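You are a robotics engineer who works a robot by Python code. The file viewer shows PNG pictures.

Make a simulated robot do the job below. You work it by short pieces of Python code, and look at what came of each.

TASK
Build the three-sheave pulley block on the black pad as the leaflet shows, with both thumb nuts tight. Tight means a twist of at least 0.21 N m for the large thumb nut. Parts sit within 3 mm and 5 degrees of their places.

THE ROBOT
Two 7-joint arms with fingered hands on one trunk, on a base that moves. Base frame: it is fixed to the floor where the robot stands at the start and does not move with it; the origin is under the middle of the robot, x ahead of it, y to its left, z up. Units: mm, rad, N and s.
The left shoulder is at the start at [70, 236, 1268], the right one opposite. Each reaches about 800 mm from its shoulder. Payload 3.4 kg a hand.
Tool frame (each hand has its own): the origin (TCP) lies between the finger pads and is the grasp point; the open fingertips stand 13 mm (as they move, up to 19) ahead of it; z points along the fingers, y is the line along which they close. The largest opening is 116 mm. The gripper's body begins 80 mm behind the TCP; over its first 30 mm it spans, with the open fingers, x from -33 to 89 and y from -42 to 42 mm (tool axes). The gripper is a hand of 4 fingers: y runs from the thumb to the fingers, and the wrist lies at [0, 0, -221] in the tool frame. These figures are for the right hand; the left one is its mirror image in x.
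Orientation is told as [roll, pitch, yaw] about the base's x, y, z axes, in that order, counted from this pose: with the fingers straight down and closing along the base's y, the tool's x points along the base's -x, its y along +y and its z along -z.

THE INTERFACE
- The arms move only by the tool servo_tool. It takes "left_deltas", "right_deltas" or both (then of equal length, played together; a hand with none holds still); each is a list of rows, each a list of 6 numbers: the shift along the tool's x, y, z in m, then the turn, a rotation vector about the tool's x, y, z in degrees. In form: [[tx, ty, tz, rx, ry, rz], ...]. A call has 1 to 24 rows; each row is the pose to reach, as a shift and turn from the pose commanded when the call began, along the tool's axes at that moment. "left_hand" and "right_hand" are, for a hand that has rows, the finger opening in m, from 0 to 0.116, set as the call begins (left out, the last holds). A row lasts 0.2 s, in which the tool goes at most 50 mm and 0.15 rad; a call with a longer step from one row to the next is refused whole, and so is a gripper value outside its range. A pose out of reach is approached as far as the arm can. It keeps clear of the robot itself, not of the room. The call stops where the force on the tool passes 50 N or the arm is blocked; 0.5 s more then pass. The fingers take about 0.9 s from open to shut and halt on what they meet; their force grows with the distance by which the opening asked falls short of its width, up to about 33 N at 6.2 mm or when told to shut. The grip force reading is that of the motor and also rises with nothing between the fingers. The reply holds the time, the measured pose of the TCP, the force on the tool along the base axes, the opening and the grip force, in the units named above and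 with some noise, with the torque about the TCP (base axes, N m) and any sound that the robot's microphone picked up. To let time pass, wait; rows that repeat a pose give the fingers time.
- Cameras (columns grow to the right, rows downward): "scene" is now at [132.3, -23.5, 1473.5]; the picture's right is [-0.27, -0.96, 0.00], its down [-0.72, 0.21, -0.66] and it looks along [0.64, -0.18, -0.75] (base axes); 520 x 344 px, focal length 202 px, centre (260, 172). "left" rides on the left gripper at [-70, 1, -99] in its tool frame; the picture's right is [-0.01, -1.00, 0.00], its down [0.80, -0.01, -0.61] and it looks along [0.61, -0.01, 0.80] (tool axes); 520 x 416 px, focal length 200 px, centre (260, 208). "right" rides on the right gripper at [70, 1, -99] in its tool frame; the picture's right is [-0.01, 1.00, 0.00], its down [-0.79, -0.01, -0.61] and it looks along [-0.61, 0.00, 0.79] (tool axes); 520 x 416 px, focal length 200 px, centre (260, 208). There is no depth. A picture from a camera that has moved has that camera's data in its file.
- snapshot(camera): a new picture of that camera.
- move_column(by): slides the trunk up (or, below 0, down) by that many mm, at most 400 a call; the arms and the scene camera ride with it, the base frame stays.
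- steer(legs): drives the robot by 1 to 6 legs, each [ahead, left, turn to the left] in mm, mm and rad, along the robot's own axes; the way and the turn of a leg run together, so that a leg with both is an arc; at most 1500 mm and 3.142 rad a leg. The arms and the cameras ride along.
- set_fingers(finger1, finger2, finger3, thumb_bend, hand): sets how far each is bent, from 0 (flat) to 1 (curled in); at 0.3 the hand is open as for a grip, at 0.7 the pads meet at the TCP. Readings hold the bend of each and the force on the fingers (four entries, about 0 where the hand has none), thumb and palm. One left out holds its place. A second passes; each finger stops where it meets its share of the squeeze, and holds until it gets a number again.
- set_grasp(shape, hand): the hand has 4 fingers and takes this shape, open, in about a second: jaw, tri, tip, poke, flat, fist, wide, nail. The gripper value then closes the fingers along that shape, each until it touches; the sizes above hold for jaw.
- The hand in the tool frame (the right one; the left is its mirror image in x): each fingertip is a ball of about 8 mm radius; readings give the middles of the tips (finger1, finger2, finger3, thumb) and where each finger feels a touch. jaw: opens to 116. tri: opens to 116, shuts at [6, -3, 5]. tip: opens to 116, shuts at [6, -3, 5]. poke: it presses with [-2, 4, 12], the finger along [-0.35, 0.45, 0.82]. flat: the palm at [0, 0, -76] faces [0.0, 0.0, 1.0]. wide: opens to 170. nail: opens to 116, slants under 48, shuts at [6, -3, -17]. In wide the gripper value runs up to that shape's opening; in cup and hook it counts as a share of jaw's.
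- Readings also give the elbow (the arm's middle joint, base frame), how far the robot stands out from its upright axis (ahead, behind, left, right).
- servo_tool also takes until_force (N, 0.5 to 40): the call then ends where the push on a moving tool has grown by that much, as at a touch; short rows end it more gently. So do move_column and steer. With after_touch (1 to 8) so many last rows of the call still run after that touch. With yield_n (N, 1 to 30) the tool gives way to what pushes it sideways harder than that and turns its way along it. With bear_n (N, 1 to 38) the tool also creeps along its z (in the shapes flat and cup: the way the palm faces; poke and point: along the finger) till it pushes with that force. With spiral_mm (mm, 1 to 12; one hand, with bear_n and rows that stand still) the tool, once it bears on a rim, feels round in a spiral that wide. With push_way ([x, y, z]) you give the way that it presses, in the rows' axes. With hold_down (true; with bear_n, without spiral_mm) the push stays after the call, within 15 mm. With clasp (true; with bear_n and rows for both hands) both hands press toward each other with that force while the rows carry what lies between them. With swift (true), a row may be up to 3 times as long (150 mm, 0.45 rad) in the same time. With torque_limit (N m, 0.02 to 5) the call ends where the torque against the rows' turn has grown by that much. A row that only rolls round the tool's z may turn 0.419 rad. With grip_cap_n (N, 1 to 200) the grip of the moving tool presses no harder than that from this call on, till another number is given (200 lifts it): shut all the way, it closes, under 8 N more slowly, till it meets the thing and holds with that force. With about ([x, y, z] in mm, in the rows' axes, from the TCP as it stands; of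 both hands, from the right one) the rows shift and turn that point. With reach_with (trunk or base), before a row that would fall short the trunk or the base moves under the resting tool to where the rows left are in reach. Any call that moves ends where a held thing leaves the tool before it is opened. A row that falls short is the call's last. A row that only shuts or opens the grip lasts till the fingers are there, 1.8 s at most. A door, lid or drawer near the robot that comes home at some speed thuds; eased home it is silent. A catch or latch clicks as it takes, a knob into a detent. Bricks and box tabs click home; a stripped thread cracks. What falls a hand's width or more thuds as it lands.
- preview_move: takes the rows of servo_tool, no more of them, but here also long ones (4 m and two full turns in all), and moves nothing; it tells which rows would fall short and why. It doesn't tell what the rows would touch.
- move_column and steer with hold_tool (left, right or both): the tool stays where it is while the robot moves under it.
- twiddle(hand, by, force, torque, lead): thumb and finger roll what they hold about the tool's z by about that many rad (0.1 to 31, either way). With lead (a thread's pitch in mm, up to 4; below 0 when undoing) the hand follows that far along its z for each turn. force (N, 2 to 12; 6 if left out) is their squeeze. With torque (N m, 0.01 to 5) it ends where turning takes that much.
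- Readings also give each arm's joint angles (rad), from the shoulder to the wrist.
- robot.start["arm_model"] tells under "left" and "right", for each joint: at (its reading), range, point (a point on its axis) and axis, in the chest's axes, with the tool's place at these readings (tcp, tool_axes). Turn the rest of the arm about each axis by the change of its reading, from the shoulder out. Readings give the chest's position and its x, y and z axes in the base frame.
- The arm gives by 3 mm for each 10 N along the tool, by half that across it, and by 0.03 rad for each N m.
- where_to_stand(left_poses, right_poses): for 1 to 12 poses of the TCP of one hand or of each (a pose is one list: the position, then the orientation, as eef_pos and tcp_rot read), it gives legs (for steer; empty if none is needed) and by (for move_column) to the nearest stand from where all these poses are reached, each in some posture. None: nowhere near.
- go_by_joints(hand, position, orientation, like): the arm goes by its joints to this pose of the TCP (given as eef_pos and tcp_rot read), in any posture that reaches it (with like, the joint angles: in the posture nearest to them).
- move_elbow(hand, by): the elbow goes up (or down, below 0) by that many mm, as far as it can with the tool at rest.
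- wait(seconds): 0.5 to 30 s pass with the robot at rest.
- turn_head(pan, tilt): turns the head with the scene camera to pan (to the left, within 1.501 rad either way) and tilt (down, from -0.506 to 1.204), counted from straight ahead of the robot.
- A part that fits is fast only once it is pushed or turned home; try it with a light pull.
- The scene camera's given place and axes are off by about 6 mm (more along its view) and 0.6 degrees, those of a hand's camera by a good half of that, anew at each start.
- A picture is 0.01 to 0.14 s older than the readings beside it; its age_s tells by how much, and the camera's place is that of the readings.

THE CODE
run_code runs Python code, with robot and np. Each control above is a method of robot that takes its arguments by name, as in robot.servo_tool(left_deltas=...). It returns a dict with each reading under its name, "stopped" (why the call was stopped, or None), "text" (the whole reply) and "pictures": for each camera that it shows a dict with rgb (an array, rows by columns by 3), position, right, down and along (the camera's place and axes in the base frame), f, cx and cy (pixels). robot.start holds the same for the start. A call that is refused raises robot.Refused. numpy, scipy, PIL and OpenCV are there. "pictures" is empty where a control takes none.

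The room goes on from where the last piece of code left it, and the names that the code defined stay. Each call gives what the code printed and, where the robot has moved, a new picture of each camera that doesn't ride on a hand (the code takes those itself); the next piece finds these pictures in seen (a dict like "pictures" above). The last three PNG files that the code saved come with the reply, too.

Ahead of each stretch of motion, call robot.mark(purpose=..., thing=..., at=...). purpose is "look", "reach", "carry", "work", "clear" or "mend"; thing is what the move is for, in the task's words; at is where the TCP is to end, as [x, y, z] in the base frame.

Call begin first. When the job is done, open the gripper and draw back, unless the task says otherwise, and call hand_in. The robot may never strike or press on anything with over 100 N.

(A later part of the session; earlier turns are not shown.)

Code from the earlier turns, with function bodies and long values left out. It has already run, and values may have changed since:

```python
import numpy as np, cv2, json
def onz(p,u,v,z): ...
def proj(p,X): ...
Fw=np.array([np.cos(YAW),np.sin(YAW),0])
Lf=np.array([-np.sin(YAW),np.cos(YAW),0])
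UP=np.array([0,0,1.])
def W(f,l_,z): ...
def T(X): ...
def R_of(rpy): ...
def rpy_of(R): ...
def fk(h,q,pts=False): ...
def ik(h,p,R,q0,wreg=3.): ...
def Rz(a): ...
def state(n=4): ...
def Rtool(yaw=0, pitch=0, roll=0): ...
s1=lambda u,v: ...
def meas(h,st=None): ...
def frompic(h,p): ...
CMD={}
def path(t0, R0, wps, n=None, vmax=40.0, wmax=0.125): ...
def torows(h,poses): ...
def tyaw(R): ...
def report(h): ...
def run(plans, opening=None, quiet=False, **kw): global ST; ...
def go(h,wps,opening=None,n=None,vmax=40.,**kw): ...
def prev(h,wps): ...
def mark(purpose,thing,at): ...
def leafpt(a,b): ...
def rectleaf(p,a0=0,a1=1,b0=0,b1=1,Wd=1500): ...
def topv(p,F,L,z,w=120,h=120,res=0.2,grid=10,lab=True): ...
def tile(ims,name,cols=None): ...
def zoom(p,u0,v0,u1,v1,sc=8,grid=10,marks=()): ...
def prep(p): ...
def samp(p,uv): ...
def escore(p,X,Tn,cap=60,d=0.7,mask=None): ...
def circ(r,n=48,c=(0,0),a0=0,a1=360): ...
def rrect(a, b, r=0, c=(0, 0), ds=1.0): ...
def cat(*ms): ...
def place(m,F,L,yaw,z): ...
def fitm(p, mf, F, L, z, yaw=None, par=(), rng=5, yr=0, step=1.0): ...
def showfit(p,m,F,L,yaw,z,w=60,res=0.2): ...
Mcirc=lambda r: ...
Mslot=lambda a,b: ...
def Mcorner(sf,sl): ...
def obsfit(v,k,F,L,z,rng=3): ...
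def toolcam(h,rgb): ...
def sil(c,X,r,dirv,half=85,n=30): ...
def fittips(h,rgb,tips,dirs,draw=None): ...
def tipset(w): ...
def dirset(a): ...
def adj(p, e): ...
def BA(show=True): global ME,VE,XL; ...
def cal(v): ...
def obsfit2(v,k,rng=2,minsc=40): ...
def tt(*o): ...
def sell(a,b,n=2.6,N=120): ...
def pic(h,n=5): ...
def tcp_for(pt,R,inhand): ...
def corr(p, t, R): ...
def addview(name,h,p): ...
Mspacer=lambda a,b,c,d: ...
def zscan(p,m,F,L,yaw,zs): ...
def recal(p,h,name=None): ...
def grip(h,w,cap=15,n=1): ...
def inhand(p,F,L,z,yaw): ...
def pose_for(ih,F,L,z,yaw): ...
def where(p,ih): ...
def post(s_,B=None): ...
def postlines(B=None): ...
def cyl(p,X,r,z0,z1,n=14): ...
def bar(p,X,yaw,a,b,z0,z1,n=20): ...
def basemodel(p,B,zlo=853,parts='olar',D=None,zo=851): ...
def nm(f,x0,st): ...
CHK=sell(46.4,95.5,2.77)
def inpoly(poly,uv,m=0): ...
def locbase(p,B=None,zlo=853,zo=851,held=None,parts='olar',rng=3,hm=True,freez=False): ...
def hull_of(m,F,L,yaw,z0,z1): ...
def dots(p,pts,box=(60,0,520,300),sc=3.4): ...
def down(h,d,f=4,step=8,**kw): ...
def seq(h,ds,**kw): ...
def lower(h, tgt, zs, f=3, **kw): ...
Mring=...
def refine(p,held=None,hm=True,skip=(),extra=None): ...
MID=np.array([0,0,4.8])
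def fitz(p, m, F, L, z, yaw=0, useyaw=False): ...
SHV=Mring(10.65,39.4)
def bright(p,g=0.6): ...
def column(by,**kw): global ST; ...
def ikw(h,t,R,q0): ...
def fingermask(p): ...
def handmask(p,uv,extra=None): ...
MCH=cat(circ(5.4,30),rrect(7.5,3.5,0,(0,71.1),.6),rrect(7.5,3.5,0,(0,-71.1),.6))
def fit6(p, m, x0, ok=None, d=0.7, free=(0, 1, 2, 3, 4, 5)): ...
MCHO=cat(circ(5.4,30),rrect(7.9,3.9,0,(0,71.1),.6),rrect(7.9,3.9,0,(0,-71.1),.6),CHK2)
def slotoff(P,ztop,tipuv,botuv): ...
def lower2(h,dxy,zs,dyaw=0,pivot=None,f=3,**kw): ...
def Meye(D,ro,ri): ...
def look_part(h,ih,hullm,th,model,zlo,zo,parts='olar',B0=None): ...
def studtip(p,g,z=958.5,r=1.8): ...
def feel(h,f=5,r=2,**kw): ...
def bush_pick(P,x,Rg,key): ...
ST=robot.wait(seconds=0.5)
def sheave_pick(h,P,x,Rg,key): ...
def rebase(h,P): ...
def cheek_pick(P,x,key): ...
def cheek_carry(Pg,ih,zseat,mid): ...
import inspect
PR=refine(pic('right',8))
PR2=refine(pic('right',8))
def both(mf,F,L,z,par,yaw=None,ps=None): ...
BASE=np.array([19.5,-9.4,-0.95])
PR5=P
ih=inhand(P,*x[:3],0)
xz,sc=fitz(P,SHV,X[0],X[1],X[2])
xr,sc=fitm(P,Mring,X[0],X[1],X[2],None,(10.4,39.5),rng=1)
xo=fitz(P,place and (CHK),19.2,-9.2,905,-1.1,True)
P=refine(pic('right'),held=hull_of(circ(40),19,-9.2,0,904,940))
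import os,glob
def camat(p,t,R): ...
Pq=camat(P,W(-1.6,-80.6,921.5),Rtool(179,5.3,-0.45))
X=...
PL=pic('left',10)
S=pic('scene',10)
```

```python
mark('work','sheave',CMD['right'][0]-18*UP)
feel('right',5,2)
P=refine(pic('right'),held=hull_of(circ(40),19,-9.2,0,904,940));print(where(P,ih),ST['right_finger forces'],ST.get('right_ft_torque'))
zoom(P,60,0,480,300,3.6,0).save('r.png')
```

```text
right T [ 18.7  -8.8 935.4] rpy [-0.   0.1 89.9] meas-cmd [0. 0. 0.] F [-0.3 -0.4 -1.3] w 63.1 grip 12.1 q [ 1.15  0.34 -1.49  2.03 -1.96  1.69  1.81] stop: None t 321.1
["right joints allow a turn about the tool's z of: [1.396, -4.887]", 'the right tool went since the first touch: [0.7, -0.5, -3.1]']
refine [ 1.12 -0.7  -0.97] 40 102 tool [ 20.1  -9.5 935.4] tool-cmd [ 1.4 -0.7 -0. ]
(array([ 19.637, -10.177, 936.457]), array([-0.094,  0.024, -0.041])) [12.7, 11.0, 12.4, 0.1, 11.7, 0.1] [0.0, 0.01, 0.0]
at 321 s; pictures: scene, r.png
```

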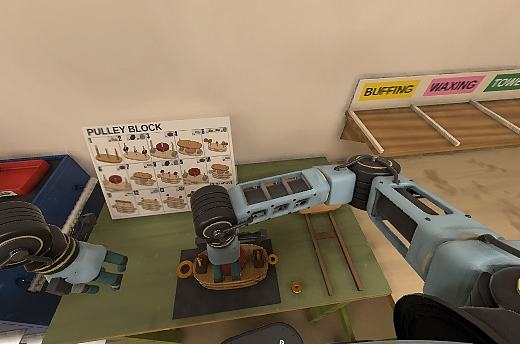

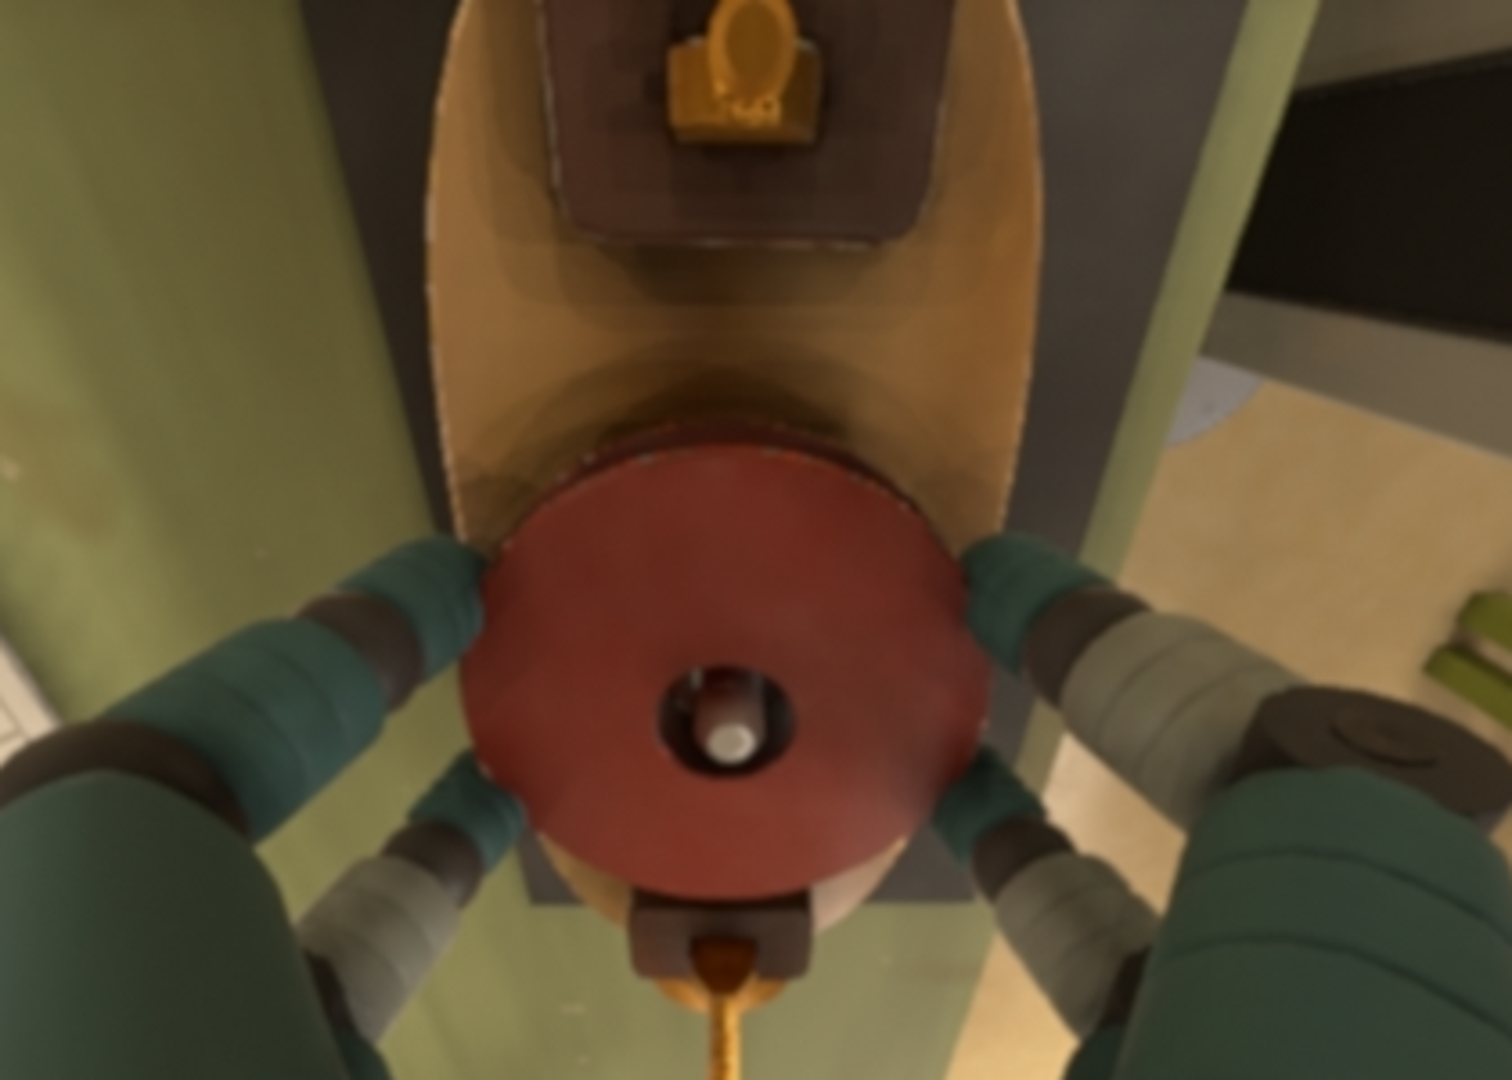

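```python
mark('carry','sheave',CMD['right'][0]-16*UP)
lower2('right',np.array([0,0]),[1.2,2.4,3.6,5,7,9,11,13,14.5,16,17.5,19],f=5)
P=refine(pic('right'),held=hull_of(circ(40),19,-9.2,0,904,940));print(where(P,ih),ST['right_finger forces'],ST.get('right_ft_torque'))
zoom(P,60,0,480,300,3.6,0).save('r.png')
```

```text
right T [ 20.8 -10.7 921.8] rpy [ 0.   0.1 89.8] meas-cmd [0. 0. 0.] F [-0.7 -0.1 -1. ] w 63.1 grip 12.3 q [ 1.13  0.34 -1.52  2.02 -1.99  1.66  1.8 ] stop: stopped in row 11 (right hand): the force on the tool changed by as much as was asked; the commanded pose now lies on the row's line, as far along as the tool got t 323.9
["right joints allow a turn about the tool's z of: [1.396, -4.887]", "stopped in row 11 (right hand): the force on the tool changed by as much as was asked; the commanded pose now lies on the row's line, as far along as the tool got"]
refine [-0.15 -0.09 -0.83] 40 67 tool [ 20.9  -9.7 921.9] tool-cmd [0.1 0.9 0.1]
(array([ 20.415, -10.415, 922.973]), array([-0.032,  0.04 , -0.119])) [12.7, 10.6, 12.4, 0.1, 11.4, 0.0] [0.01, -0.01, 0.04]
at 324 s; pictures: scene, r.png
```

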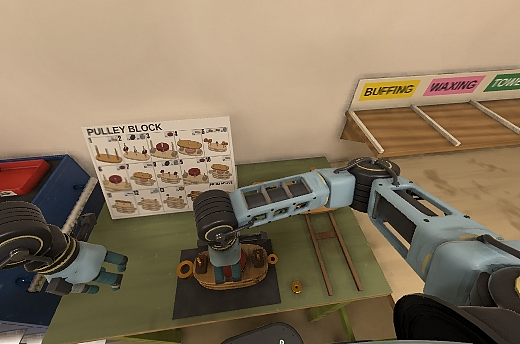

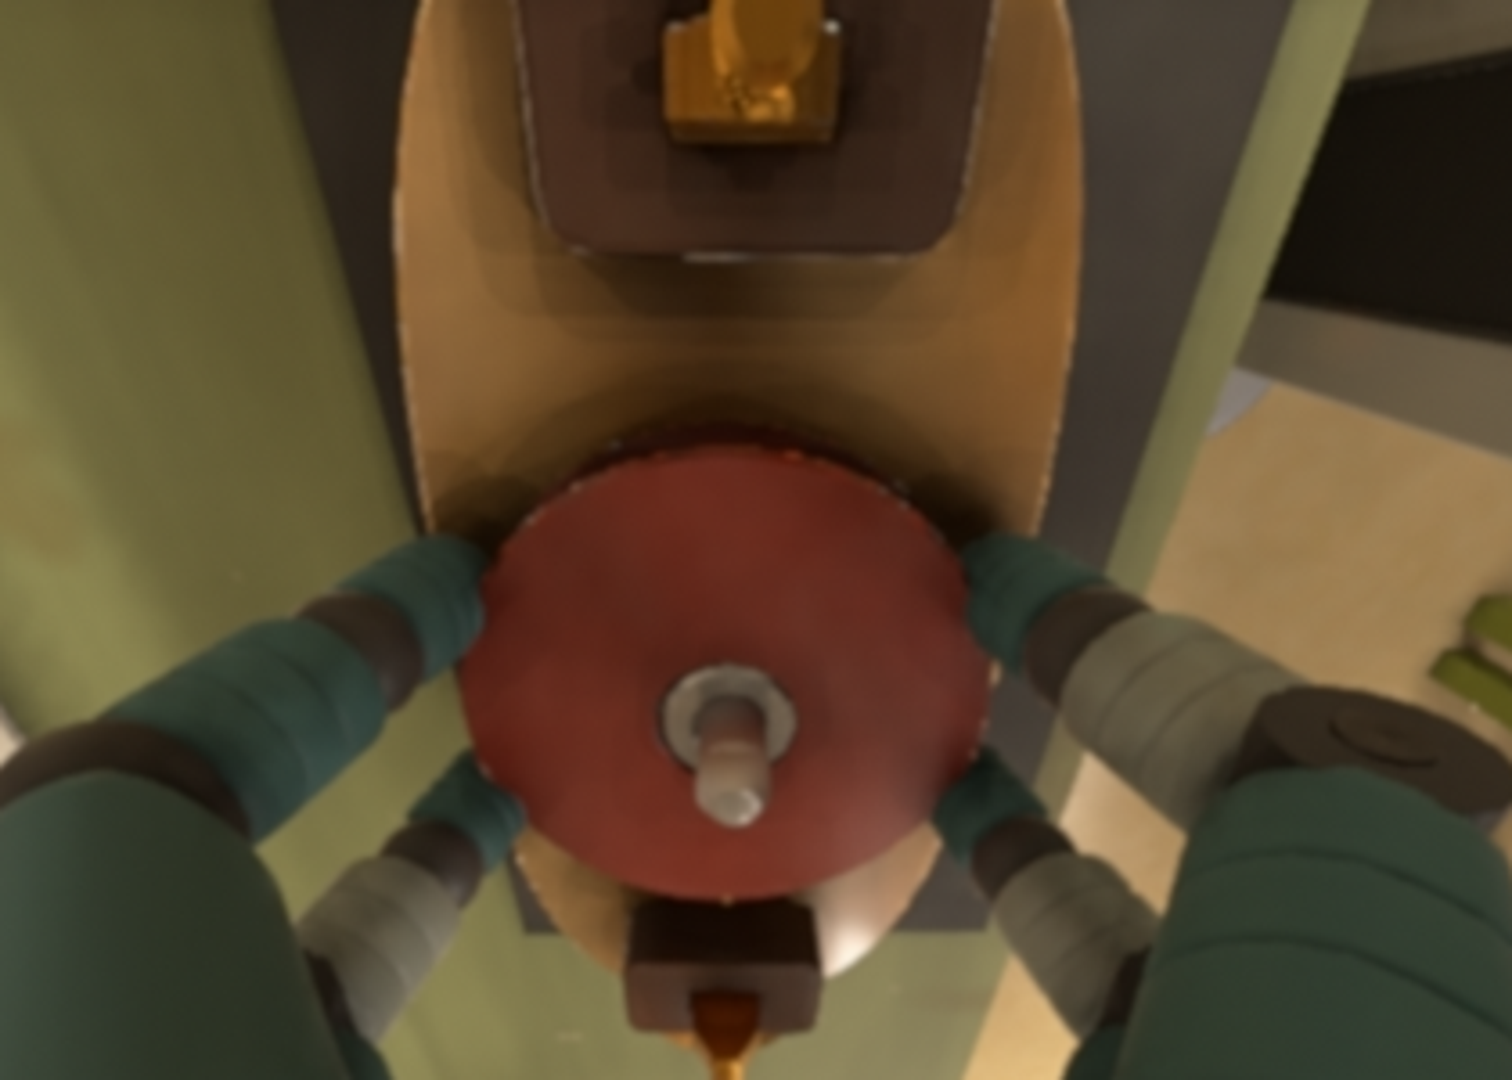

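```python
B,pb=locbase(P,BASE,zlo=924,zo=906,held=hull_of(circ(40),20.4,-10.4,0,904,923),rng=2);BASE=B.copy()
t0,R0=CMD['right'];Rg=Rtool(90);hv=tcp_for(W(203.4,-302.7,876),Rg,MID)
wps=[(t0+30*UP,R0),(t0+62*UP+10*Fw-8*Lf,R0),(W(110,-150,975),Rg),(hv+25*UP+8*Lf-6*Fw,Rg),(hv,Rg)]
r_=prev('right',wps);assert 'every row' in r_['text']
mark('reach','cheek',hv-20*UP)
run({'right':[(t0,R0)]*2+path(t0,R0,wps)},{'right':101})
P=refine(pic('right',8))
x,sc=fitm(P,lambda:MCH,203.4,-298.7,860.6,0,(),rng=3,yr=0);print(x,sc)
dots(P,place(MCH,*x[:3],860.6)[0],(0,0,520,330),3).save('r.png')
```

```text
base [19.74 -8.74 -1.22] 41 n 104
every row is in reach
right fingertips at the last pose, as now bent (base frame): [[621.0, -438.0, 876.0], [633.0, -402.0, 875.0], [708.0, -432.0, 876.0], [694.0, -467.0, 876.0]]
right T [ 201.4 -301.7  881.4] rpy [ 0.1  0.  89.9] meas-cmd [-2.   1.   0.6] F [-0.7 -0.6  0.6] w 102.8 grip 0.2 q [ 1.07  1.1  -1.38  1.75 -1.84  1.35  0.8 ] stop: None t 328.3
["right joints allow a turn about the tool's z of: [2.269, -3.84]"]
refine [-0.37 -0.23 -0.34] 54 259 tool [ 202.2 -302.6  880.9] tool-cmd [-1.2  0.1  0.1]
[ 202.882 -298.328   -0.114] 57.49042892456055
at 328 s; pictures: scene, r.png
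```

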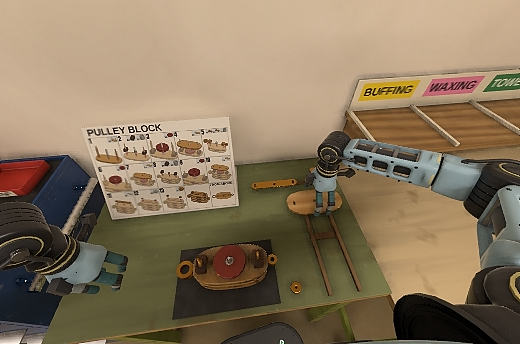

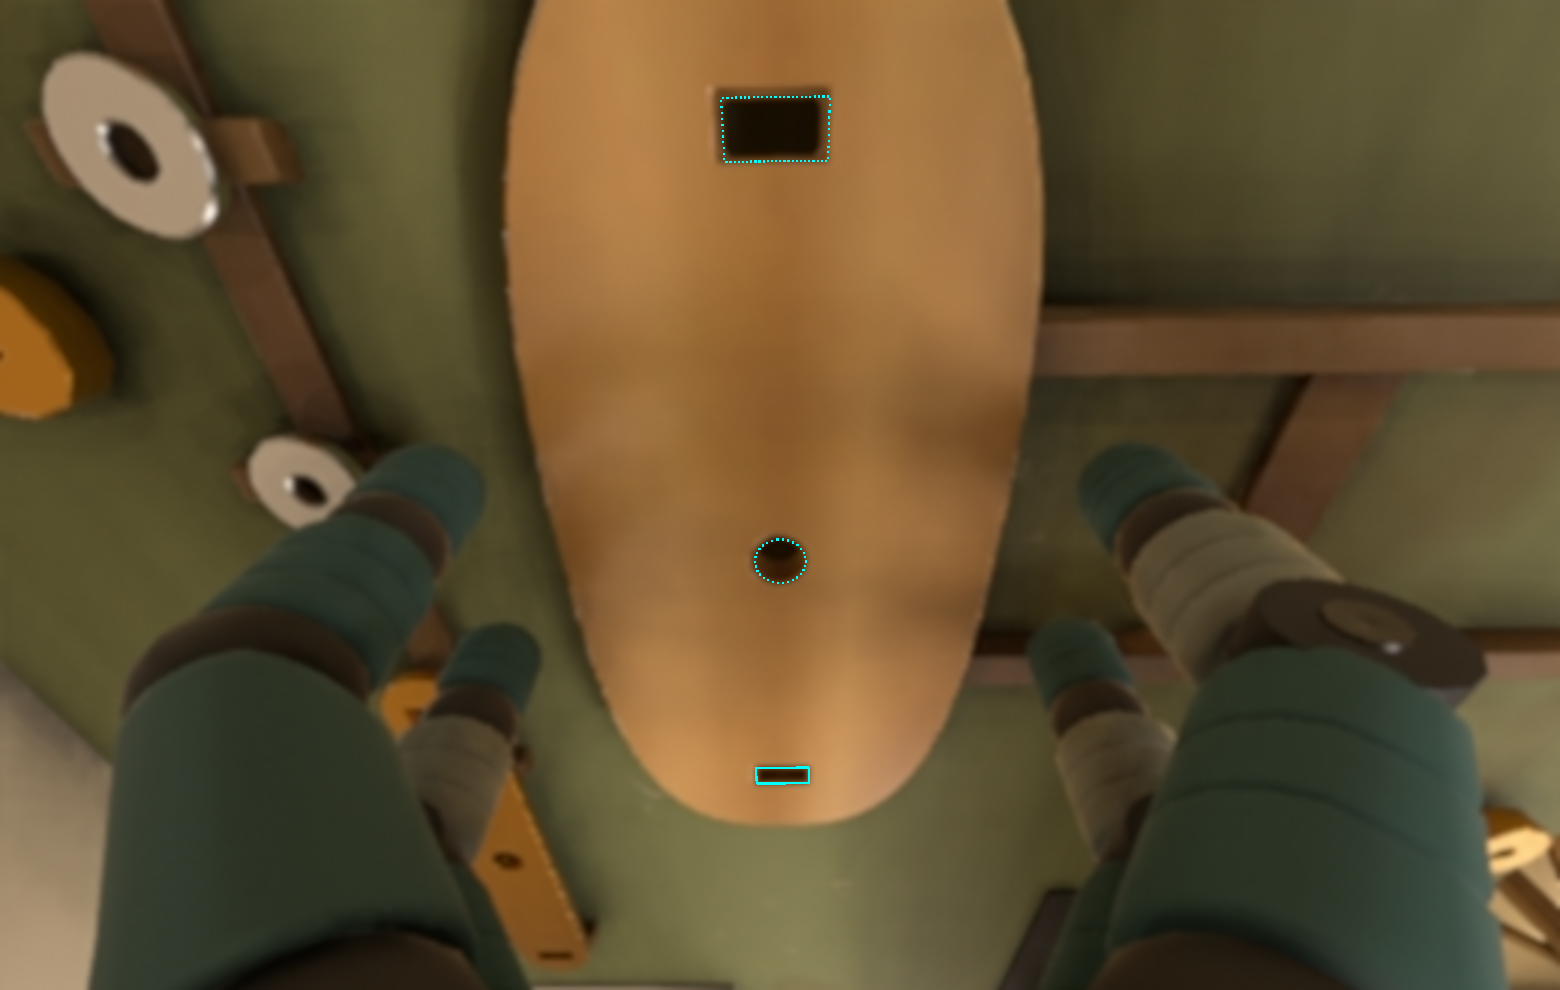

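```python
PR6=P
Pg,ih=cheek_pick(P,x,'c3');PR7=Pg
print(ST['right_finger forces'])
assert min(np.array(ST['right_finger forces'])[[0,1,2,4]])>3
BASE=np.array([19.6,-9.2,-1.2])
P,x4=cheek_carry(Pg,ih,932.5,[(150,-235,955),(65,-125,986)])
zoom(P,0,0,520,330,3,0).save('r2.png')
```

```text
right T [ 200.8 -302.1  859.9] rpy [ 0.   0.  89.9] meas-cmd [-2.1  0.3 -0.9] F [-0.1 -0.1  0.1] w 102.8 grip 0.1 q [ 1.04  1.08 -1.4   1.71 -1.87  1.31  0.8 ] stop: None t 330.0
["right joints allow a turn about the tool's z of: [2.269, -3.84]"]
right T [ 200.9 -301.8  859.7] rpy [ 0.   0.  89.9] meas-cmd [-1.9  0.5 -1.1] F [-0.9  0.5  0.5] w 91.3 grip 11.4 q [ 1.04  1.08 -1.4   1.71 -1.87  1.31  0.8 ] stop: None t 331.0
["right joints allow a turn about the tool's z of: [2.269, -3.84]"]
[[19.6, 51.1, 5.6], [-19.5, 50.7, 5.8], [-18.9, -50.5, 5.2], [18.2, -51.2, 4.8]] [9.4, 8.6, 8.7, 0.0, 8.7, 0.1]
[[18.4, 45.8, 4.0], [-19.6, 45.9, 4.5], [-19.6, -46.0, 4.3], [18.1, -45.4, 4.5]]
fit6 [ 201.61 -297.4   861.88   -0.29    0.      0.  ] 52 313
[-3.832  0.075 -0.748]
[9.4, 8.6, 8.7, 0.0, 8.7, 0.1]
every row is in reach
right fingertips at the last pose, as now bent (base frame): [[544.0, -97.0, 968.0], [558.0, -62.0, 967.0], [653.0, -101.0, 967.0], [639.0, -135.0, 968.0]]
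right T [ 17.7 -12.1 973.5] rpy [-0.2  0.1 89. ] meas-cmd [-1.9  0.9  0.2] F [-0.3  0.7 -1. ] w 91.2 grip 12.1 q [ 1.23  0.34 -1.45  2.08 -1.86  1.73  1.86] stop: None t 334.3
["right joints allow a turn about the tool's z of: [1.222, -4.887]"]
[ 16.399  -8.291 974.595] [-0.068 -0.238 -1.053] [9.2, 8.3, 8.8, 0.0, 8.7, 0.0]
fit6 [ 16.64  -8.24 974.12  -0.86   0.     0.  ] 38 313
at 334 s; pictures: scene, r.png, r2.png
```

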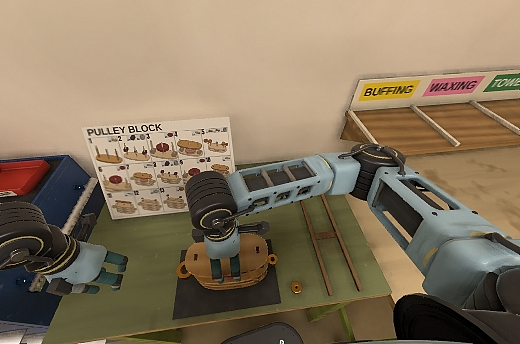

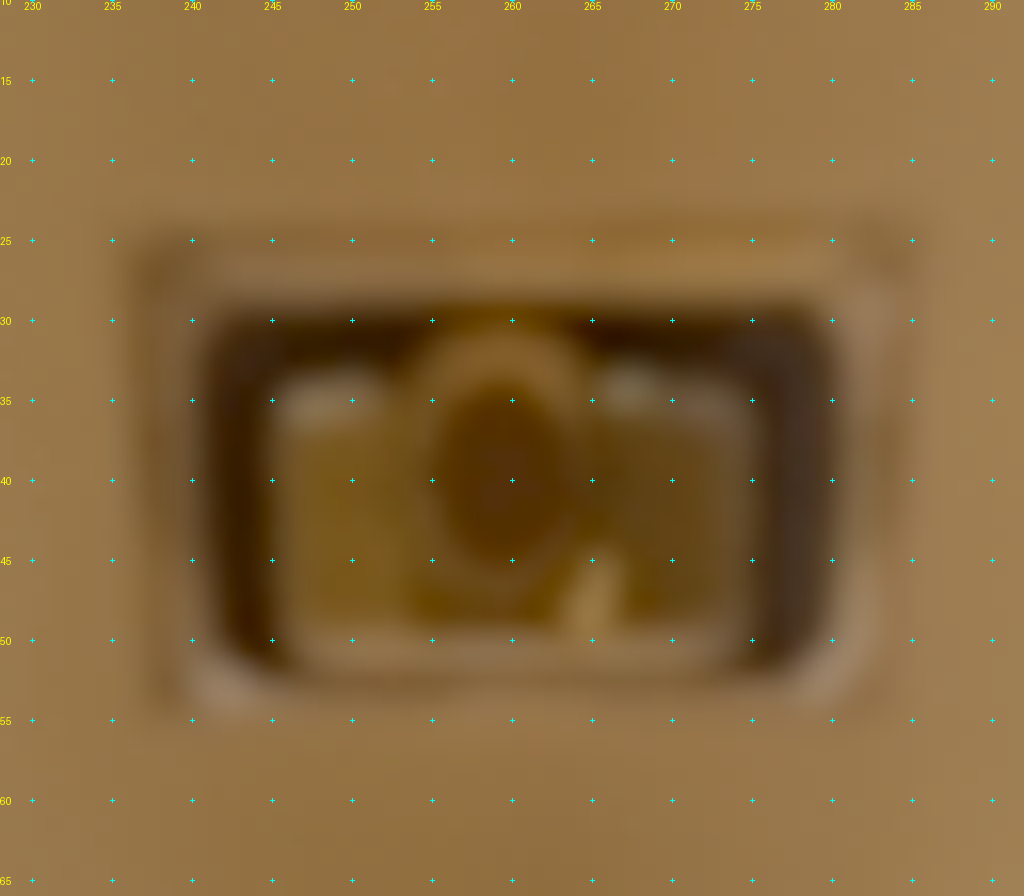

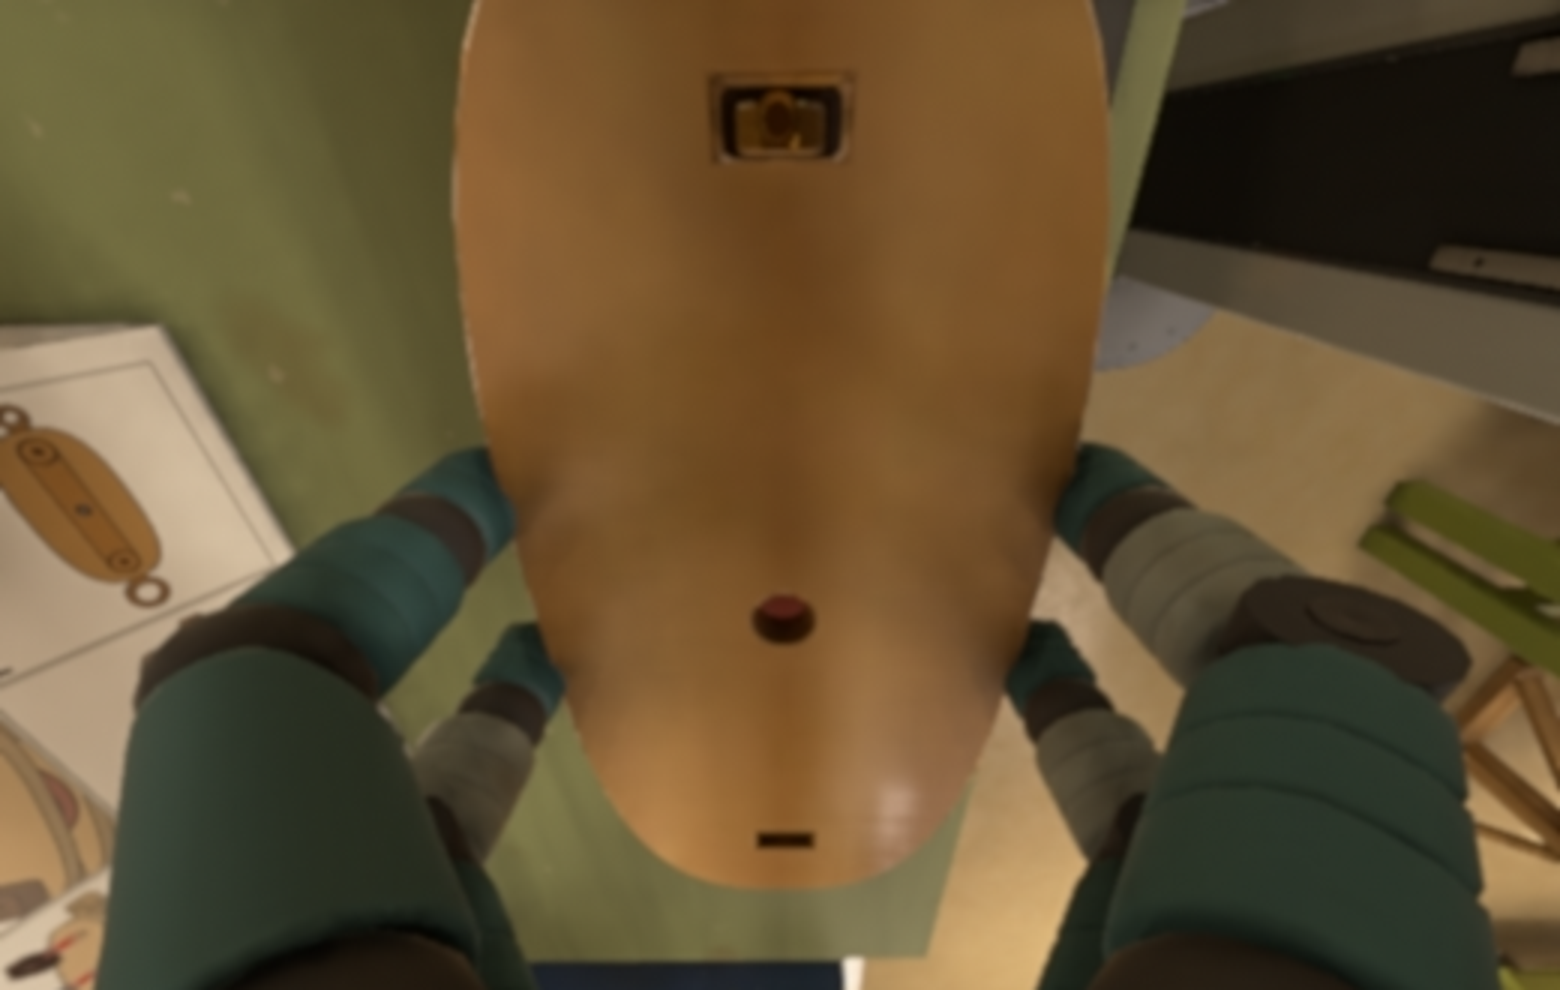

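```python
d=slotoff(P,x4[2],(259.3,39.7),(260.4,40.8))
rebase('right',P)
lower2('right',d*0.8,[2,4,6,8,11,15,18,19.5],dyaw=-0.2,pivot=W(15.5,-79.4,974),f=3.5)
P=pic('right',8);X,e=where(P,ih);print(X,e,ST['right_finger forces'])
x4,pts=fit6(P,MCHO,[*X,e[2],0,0],free=(0,1,2,3))
zoom(bright(P),228,10,292,66,16,5).save('r.png')
zoom(bright(P),235,185,290,305,9,5).save('r2.png')
S=pic('scene',10);zoom(S,170,215,290,300,11,10).save('s.png')
```

```text
tip [ 15.744 -79.941 958.5  ] slot bottom [ 15.299 -79.339 964.116] move by [ 0.445 -0.602]
right T [ 17.6 -11.6 953.9] rpy [-0.2 -0.1 89. ] meas-cmd [ 0.6  1.  -0.5] F [ 0.2 -0.2 -0.7] w 91.2 grip 12.1 q [ 1.2   0.35 -1.48  2.06 -1.9   1.69  1.84] stop: None t 336.3
["right joints allow a turn about the tool's z of: [1.222, -4.887]"]
[ 17.803  -8.471 955.402] [ 0.016 -0.177 -0.956] [9.1, 8.3, 8.8, 0.1, 8.7, 0.0]
fit6 [ 17.92  -8.46 955.26  -0.92   0.     0.  ] 40 312
at 336 s; pictures: scene, r.png, r2.png, s.png
```

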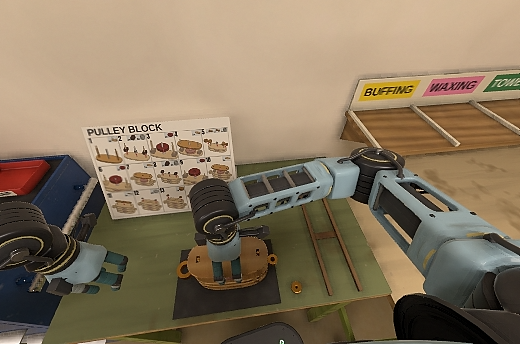

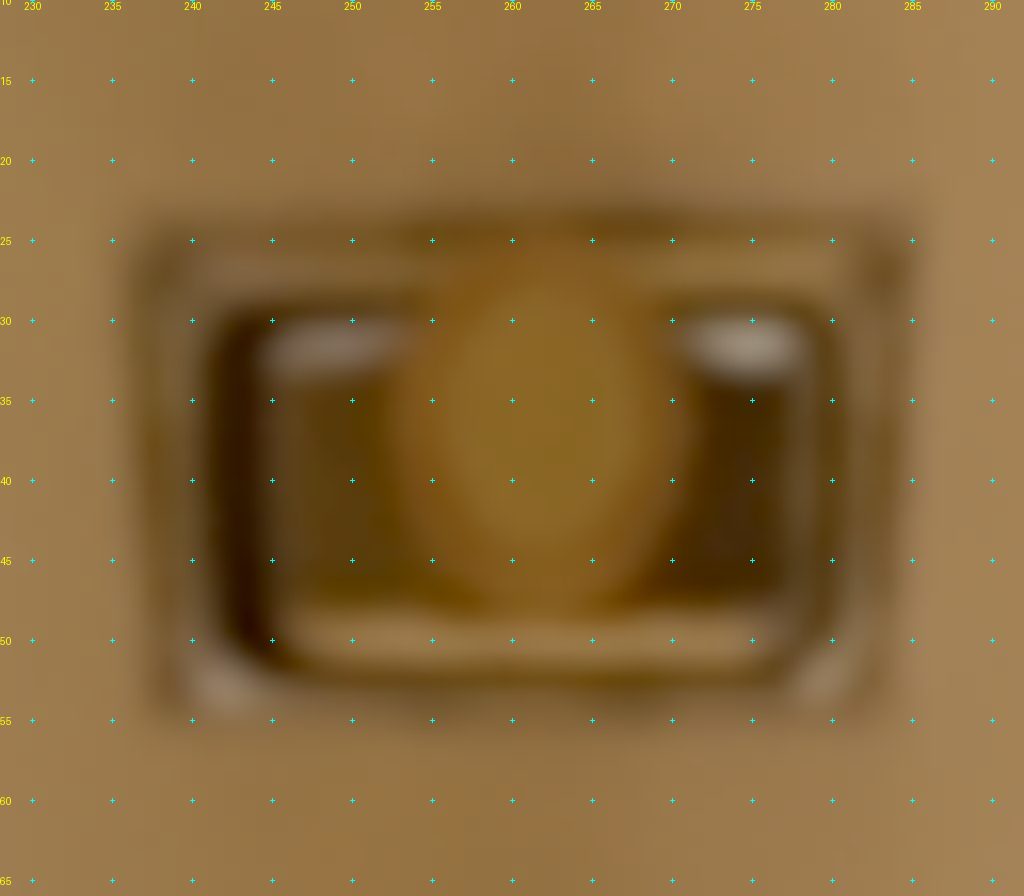

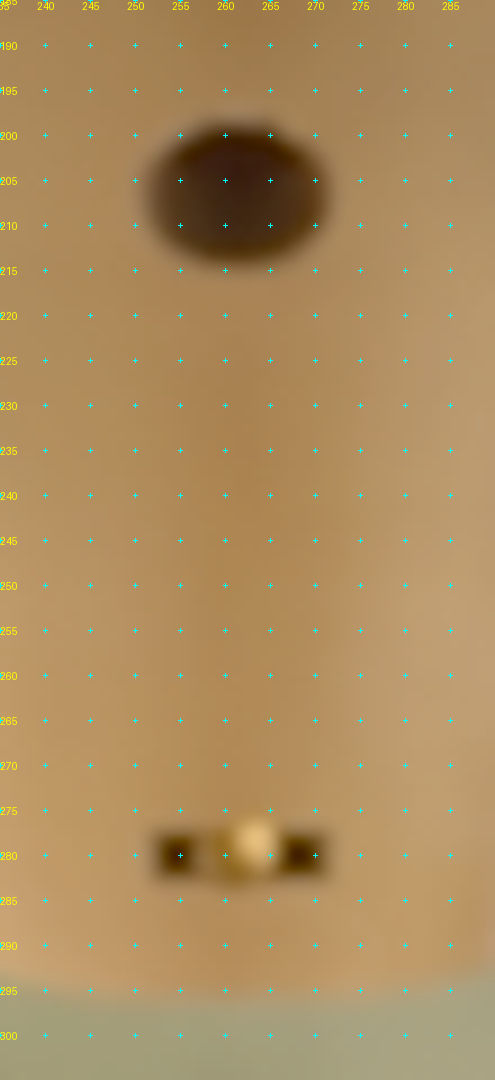

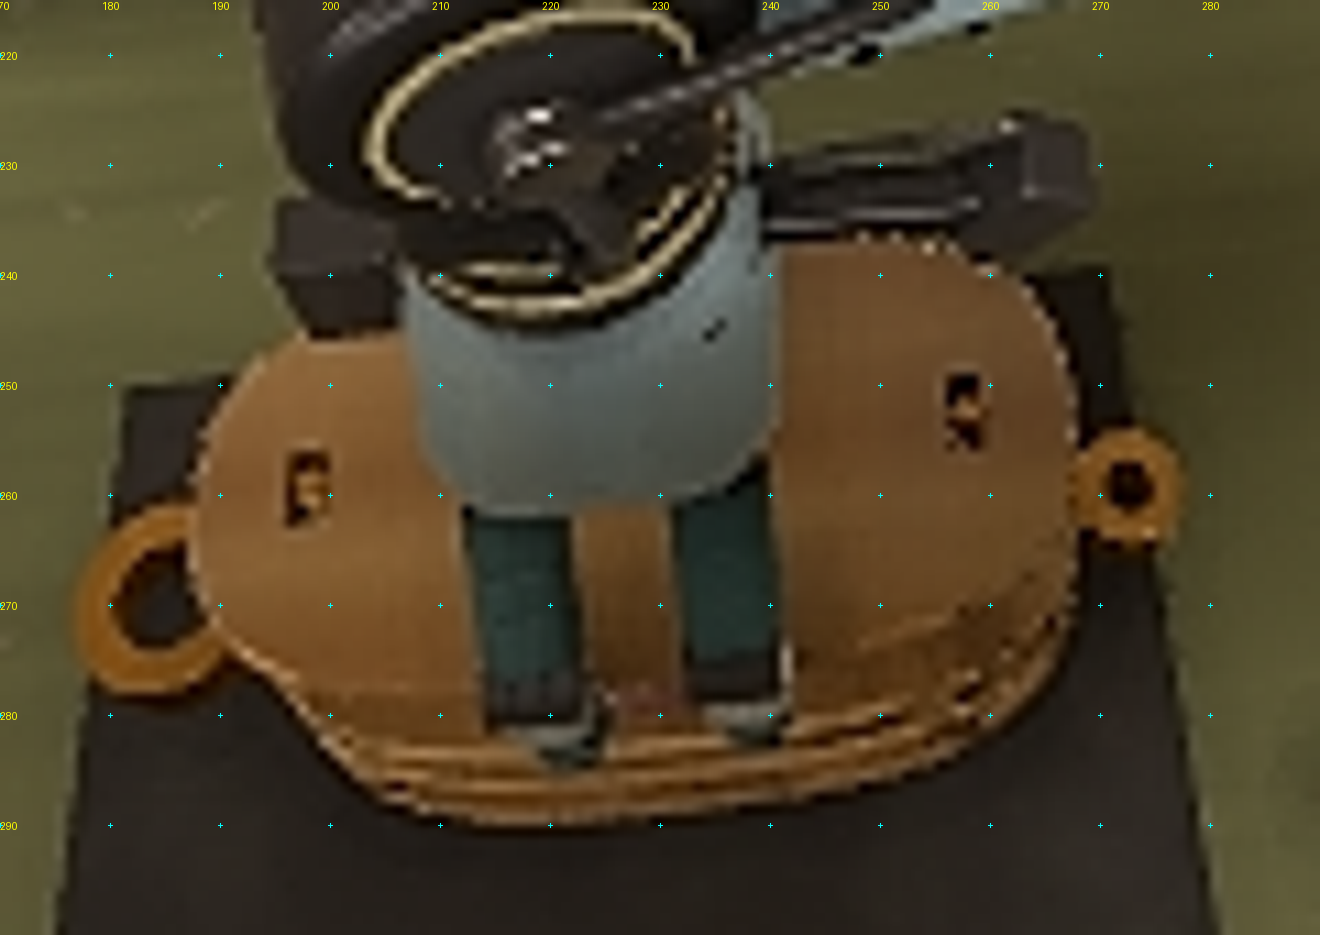

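```python
lower2('right',np.array([-0.2,-0.6]),[1.5,3,4.5,6,7.5,9,11,13,15,17,19,21,22.5,24,25.5],f=5)
P=pic('right',8);X,e=where(P,ih);print(X,e,ST['right_finger forces'],ST.get('right_ft_torque'))
x4,pts=fit6(P,MCHO,[*X,e[2],0,0],free=(0,1,2,3))
zoom(P,0,0,520,330,3,0).save('r2.png')
```

```text
right T [ 18.2 -13.2 932. ] rpy [-0.2 -0.1 89. ] meas-cmd [0. 0. 0.] F [ 0.3 -0.2 -0.1] w 90.7 grip 11.9 q [ 1.17  0.35 -1.53  2.05 -1.95  1.65  1.83] stop: stopped in row 15 (right hand): the force on the tool changed by as much as was asked; the commanded pose now lies on the row's line, as far along as the tool got t 340.0
["right joints allow a turn about the tool's z of: [1.396, -4.887]", "stopped in row 15 (right hand): the force on the tool changed by as much as was asked; the commanded pose now lies on the row's line, as far along as the tool got"]
[ 18.993  -9.254 932.775] [ 0.074 -0.084 -0.985] [9.2, 8.2, 8.7, 0.0, 9.0, 0.1] [0.02, 0.03, 0.01]
fit6 [ 19.17  -9.06 932.59  -0.89   0.     0.  ] 37 311
at 340 s; pictures: scene, r2.png
```

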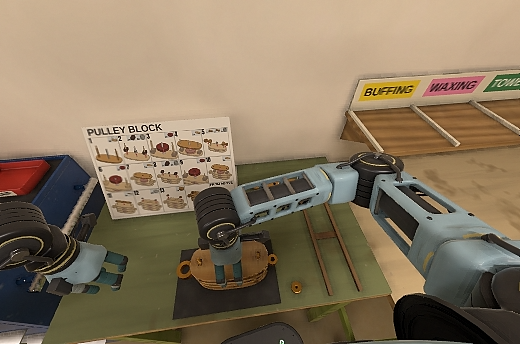

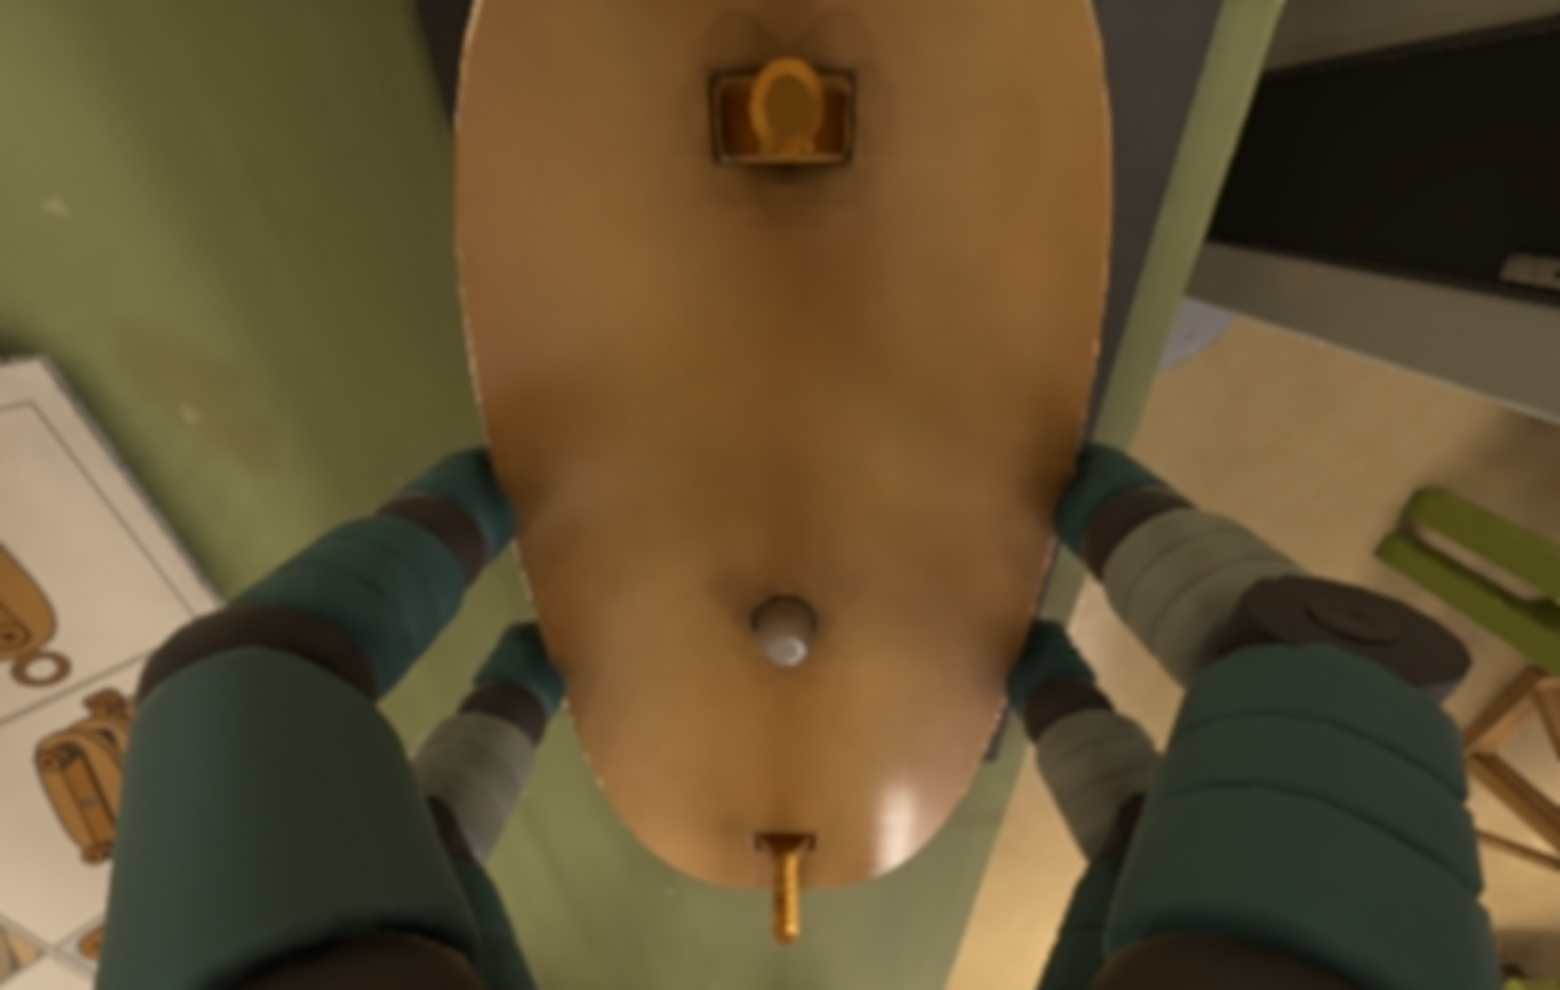

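```python
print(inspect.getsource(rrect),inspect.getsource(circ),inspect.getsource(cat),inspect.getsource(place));
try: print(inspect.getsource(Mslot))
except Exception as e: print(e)
ims=[topv(p,299,-175,853.5,200,60,0.14) for p in (PR,PR2,PR5)]
tile(ims,'t.png',1)
zoom(bright(PR6),0,0,130,190,6,10).save('z.png')
```

```text
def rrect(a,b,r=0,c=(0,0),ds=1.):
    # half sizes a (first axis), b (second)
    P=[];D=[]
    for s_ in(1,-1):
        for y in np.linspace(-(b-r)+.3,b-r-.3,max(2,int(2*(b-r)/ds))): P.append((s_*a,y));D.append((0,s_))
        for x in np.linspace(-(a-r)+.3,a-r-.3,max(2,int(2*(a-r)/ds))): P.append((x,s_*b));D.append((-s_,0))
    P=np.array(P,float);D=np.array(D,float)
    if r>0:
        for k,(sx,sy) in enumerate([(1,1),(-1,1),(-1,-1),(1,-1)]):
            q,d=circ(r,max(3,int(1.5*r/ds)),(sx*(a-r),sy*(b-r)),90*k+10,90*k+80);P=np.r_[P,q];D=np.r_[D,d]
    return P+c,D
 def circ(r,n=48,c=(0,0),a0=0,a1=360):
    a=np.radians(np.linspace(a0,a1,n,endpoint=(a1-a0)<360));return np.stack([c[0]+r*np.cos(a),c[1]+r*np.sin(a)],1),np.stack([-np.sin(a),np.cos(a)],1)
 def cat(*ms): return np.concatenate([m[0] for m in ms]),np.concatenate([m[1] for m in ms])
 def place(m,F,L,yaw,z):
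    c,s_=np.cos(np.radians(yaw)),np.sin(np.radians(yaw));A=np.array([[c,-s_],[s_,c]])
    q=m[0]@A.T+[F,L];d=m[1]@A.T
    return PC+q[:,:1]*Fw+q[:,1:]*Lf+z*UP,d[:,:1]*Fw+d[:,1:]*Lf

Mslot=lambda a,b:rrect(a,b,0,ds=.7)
at 340 s; pictures: t.png, z.png
```

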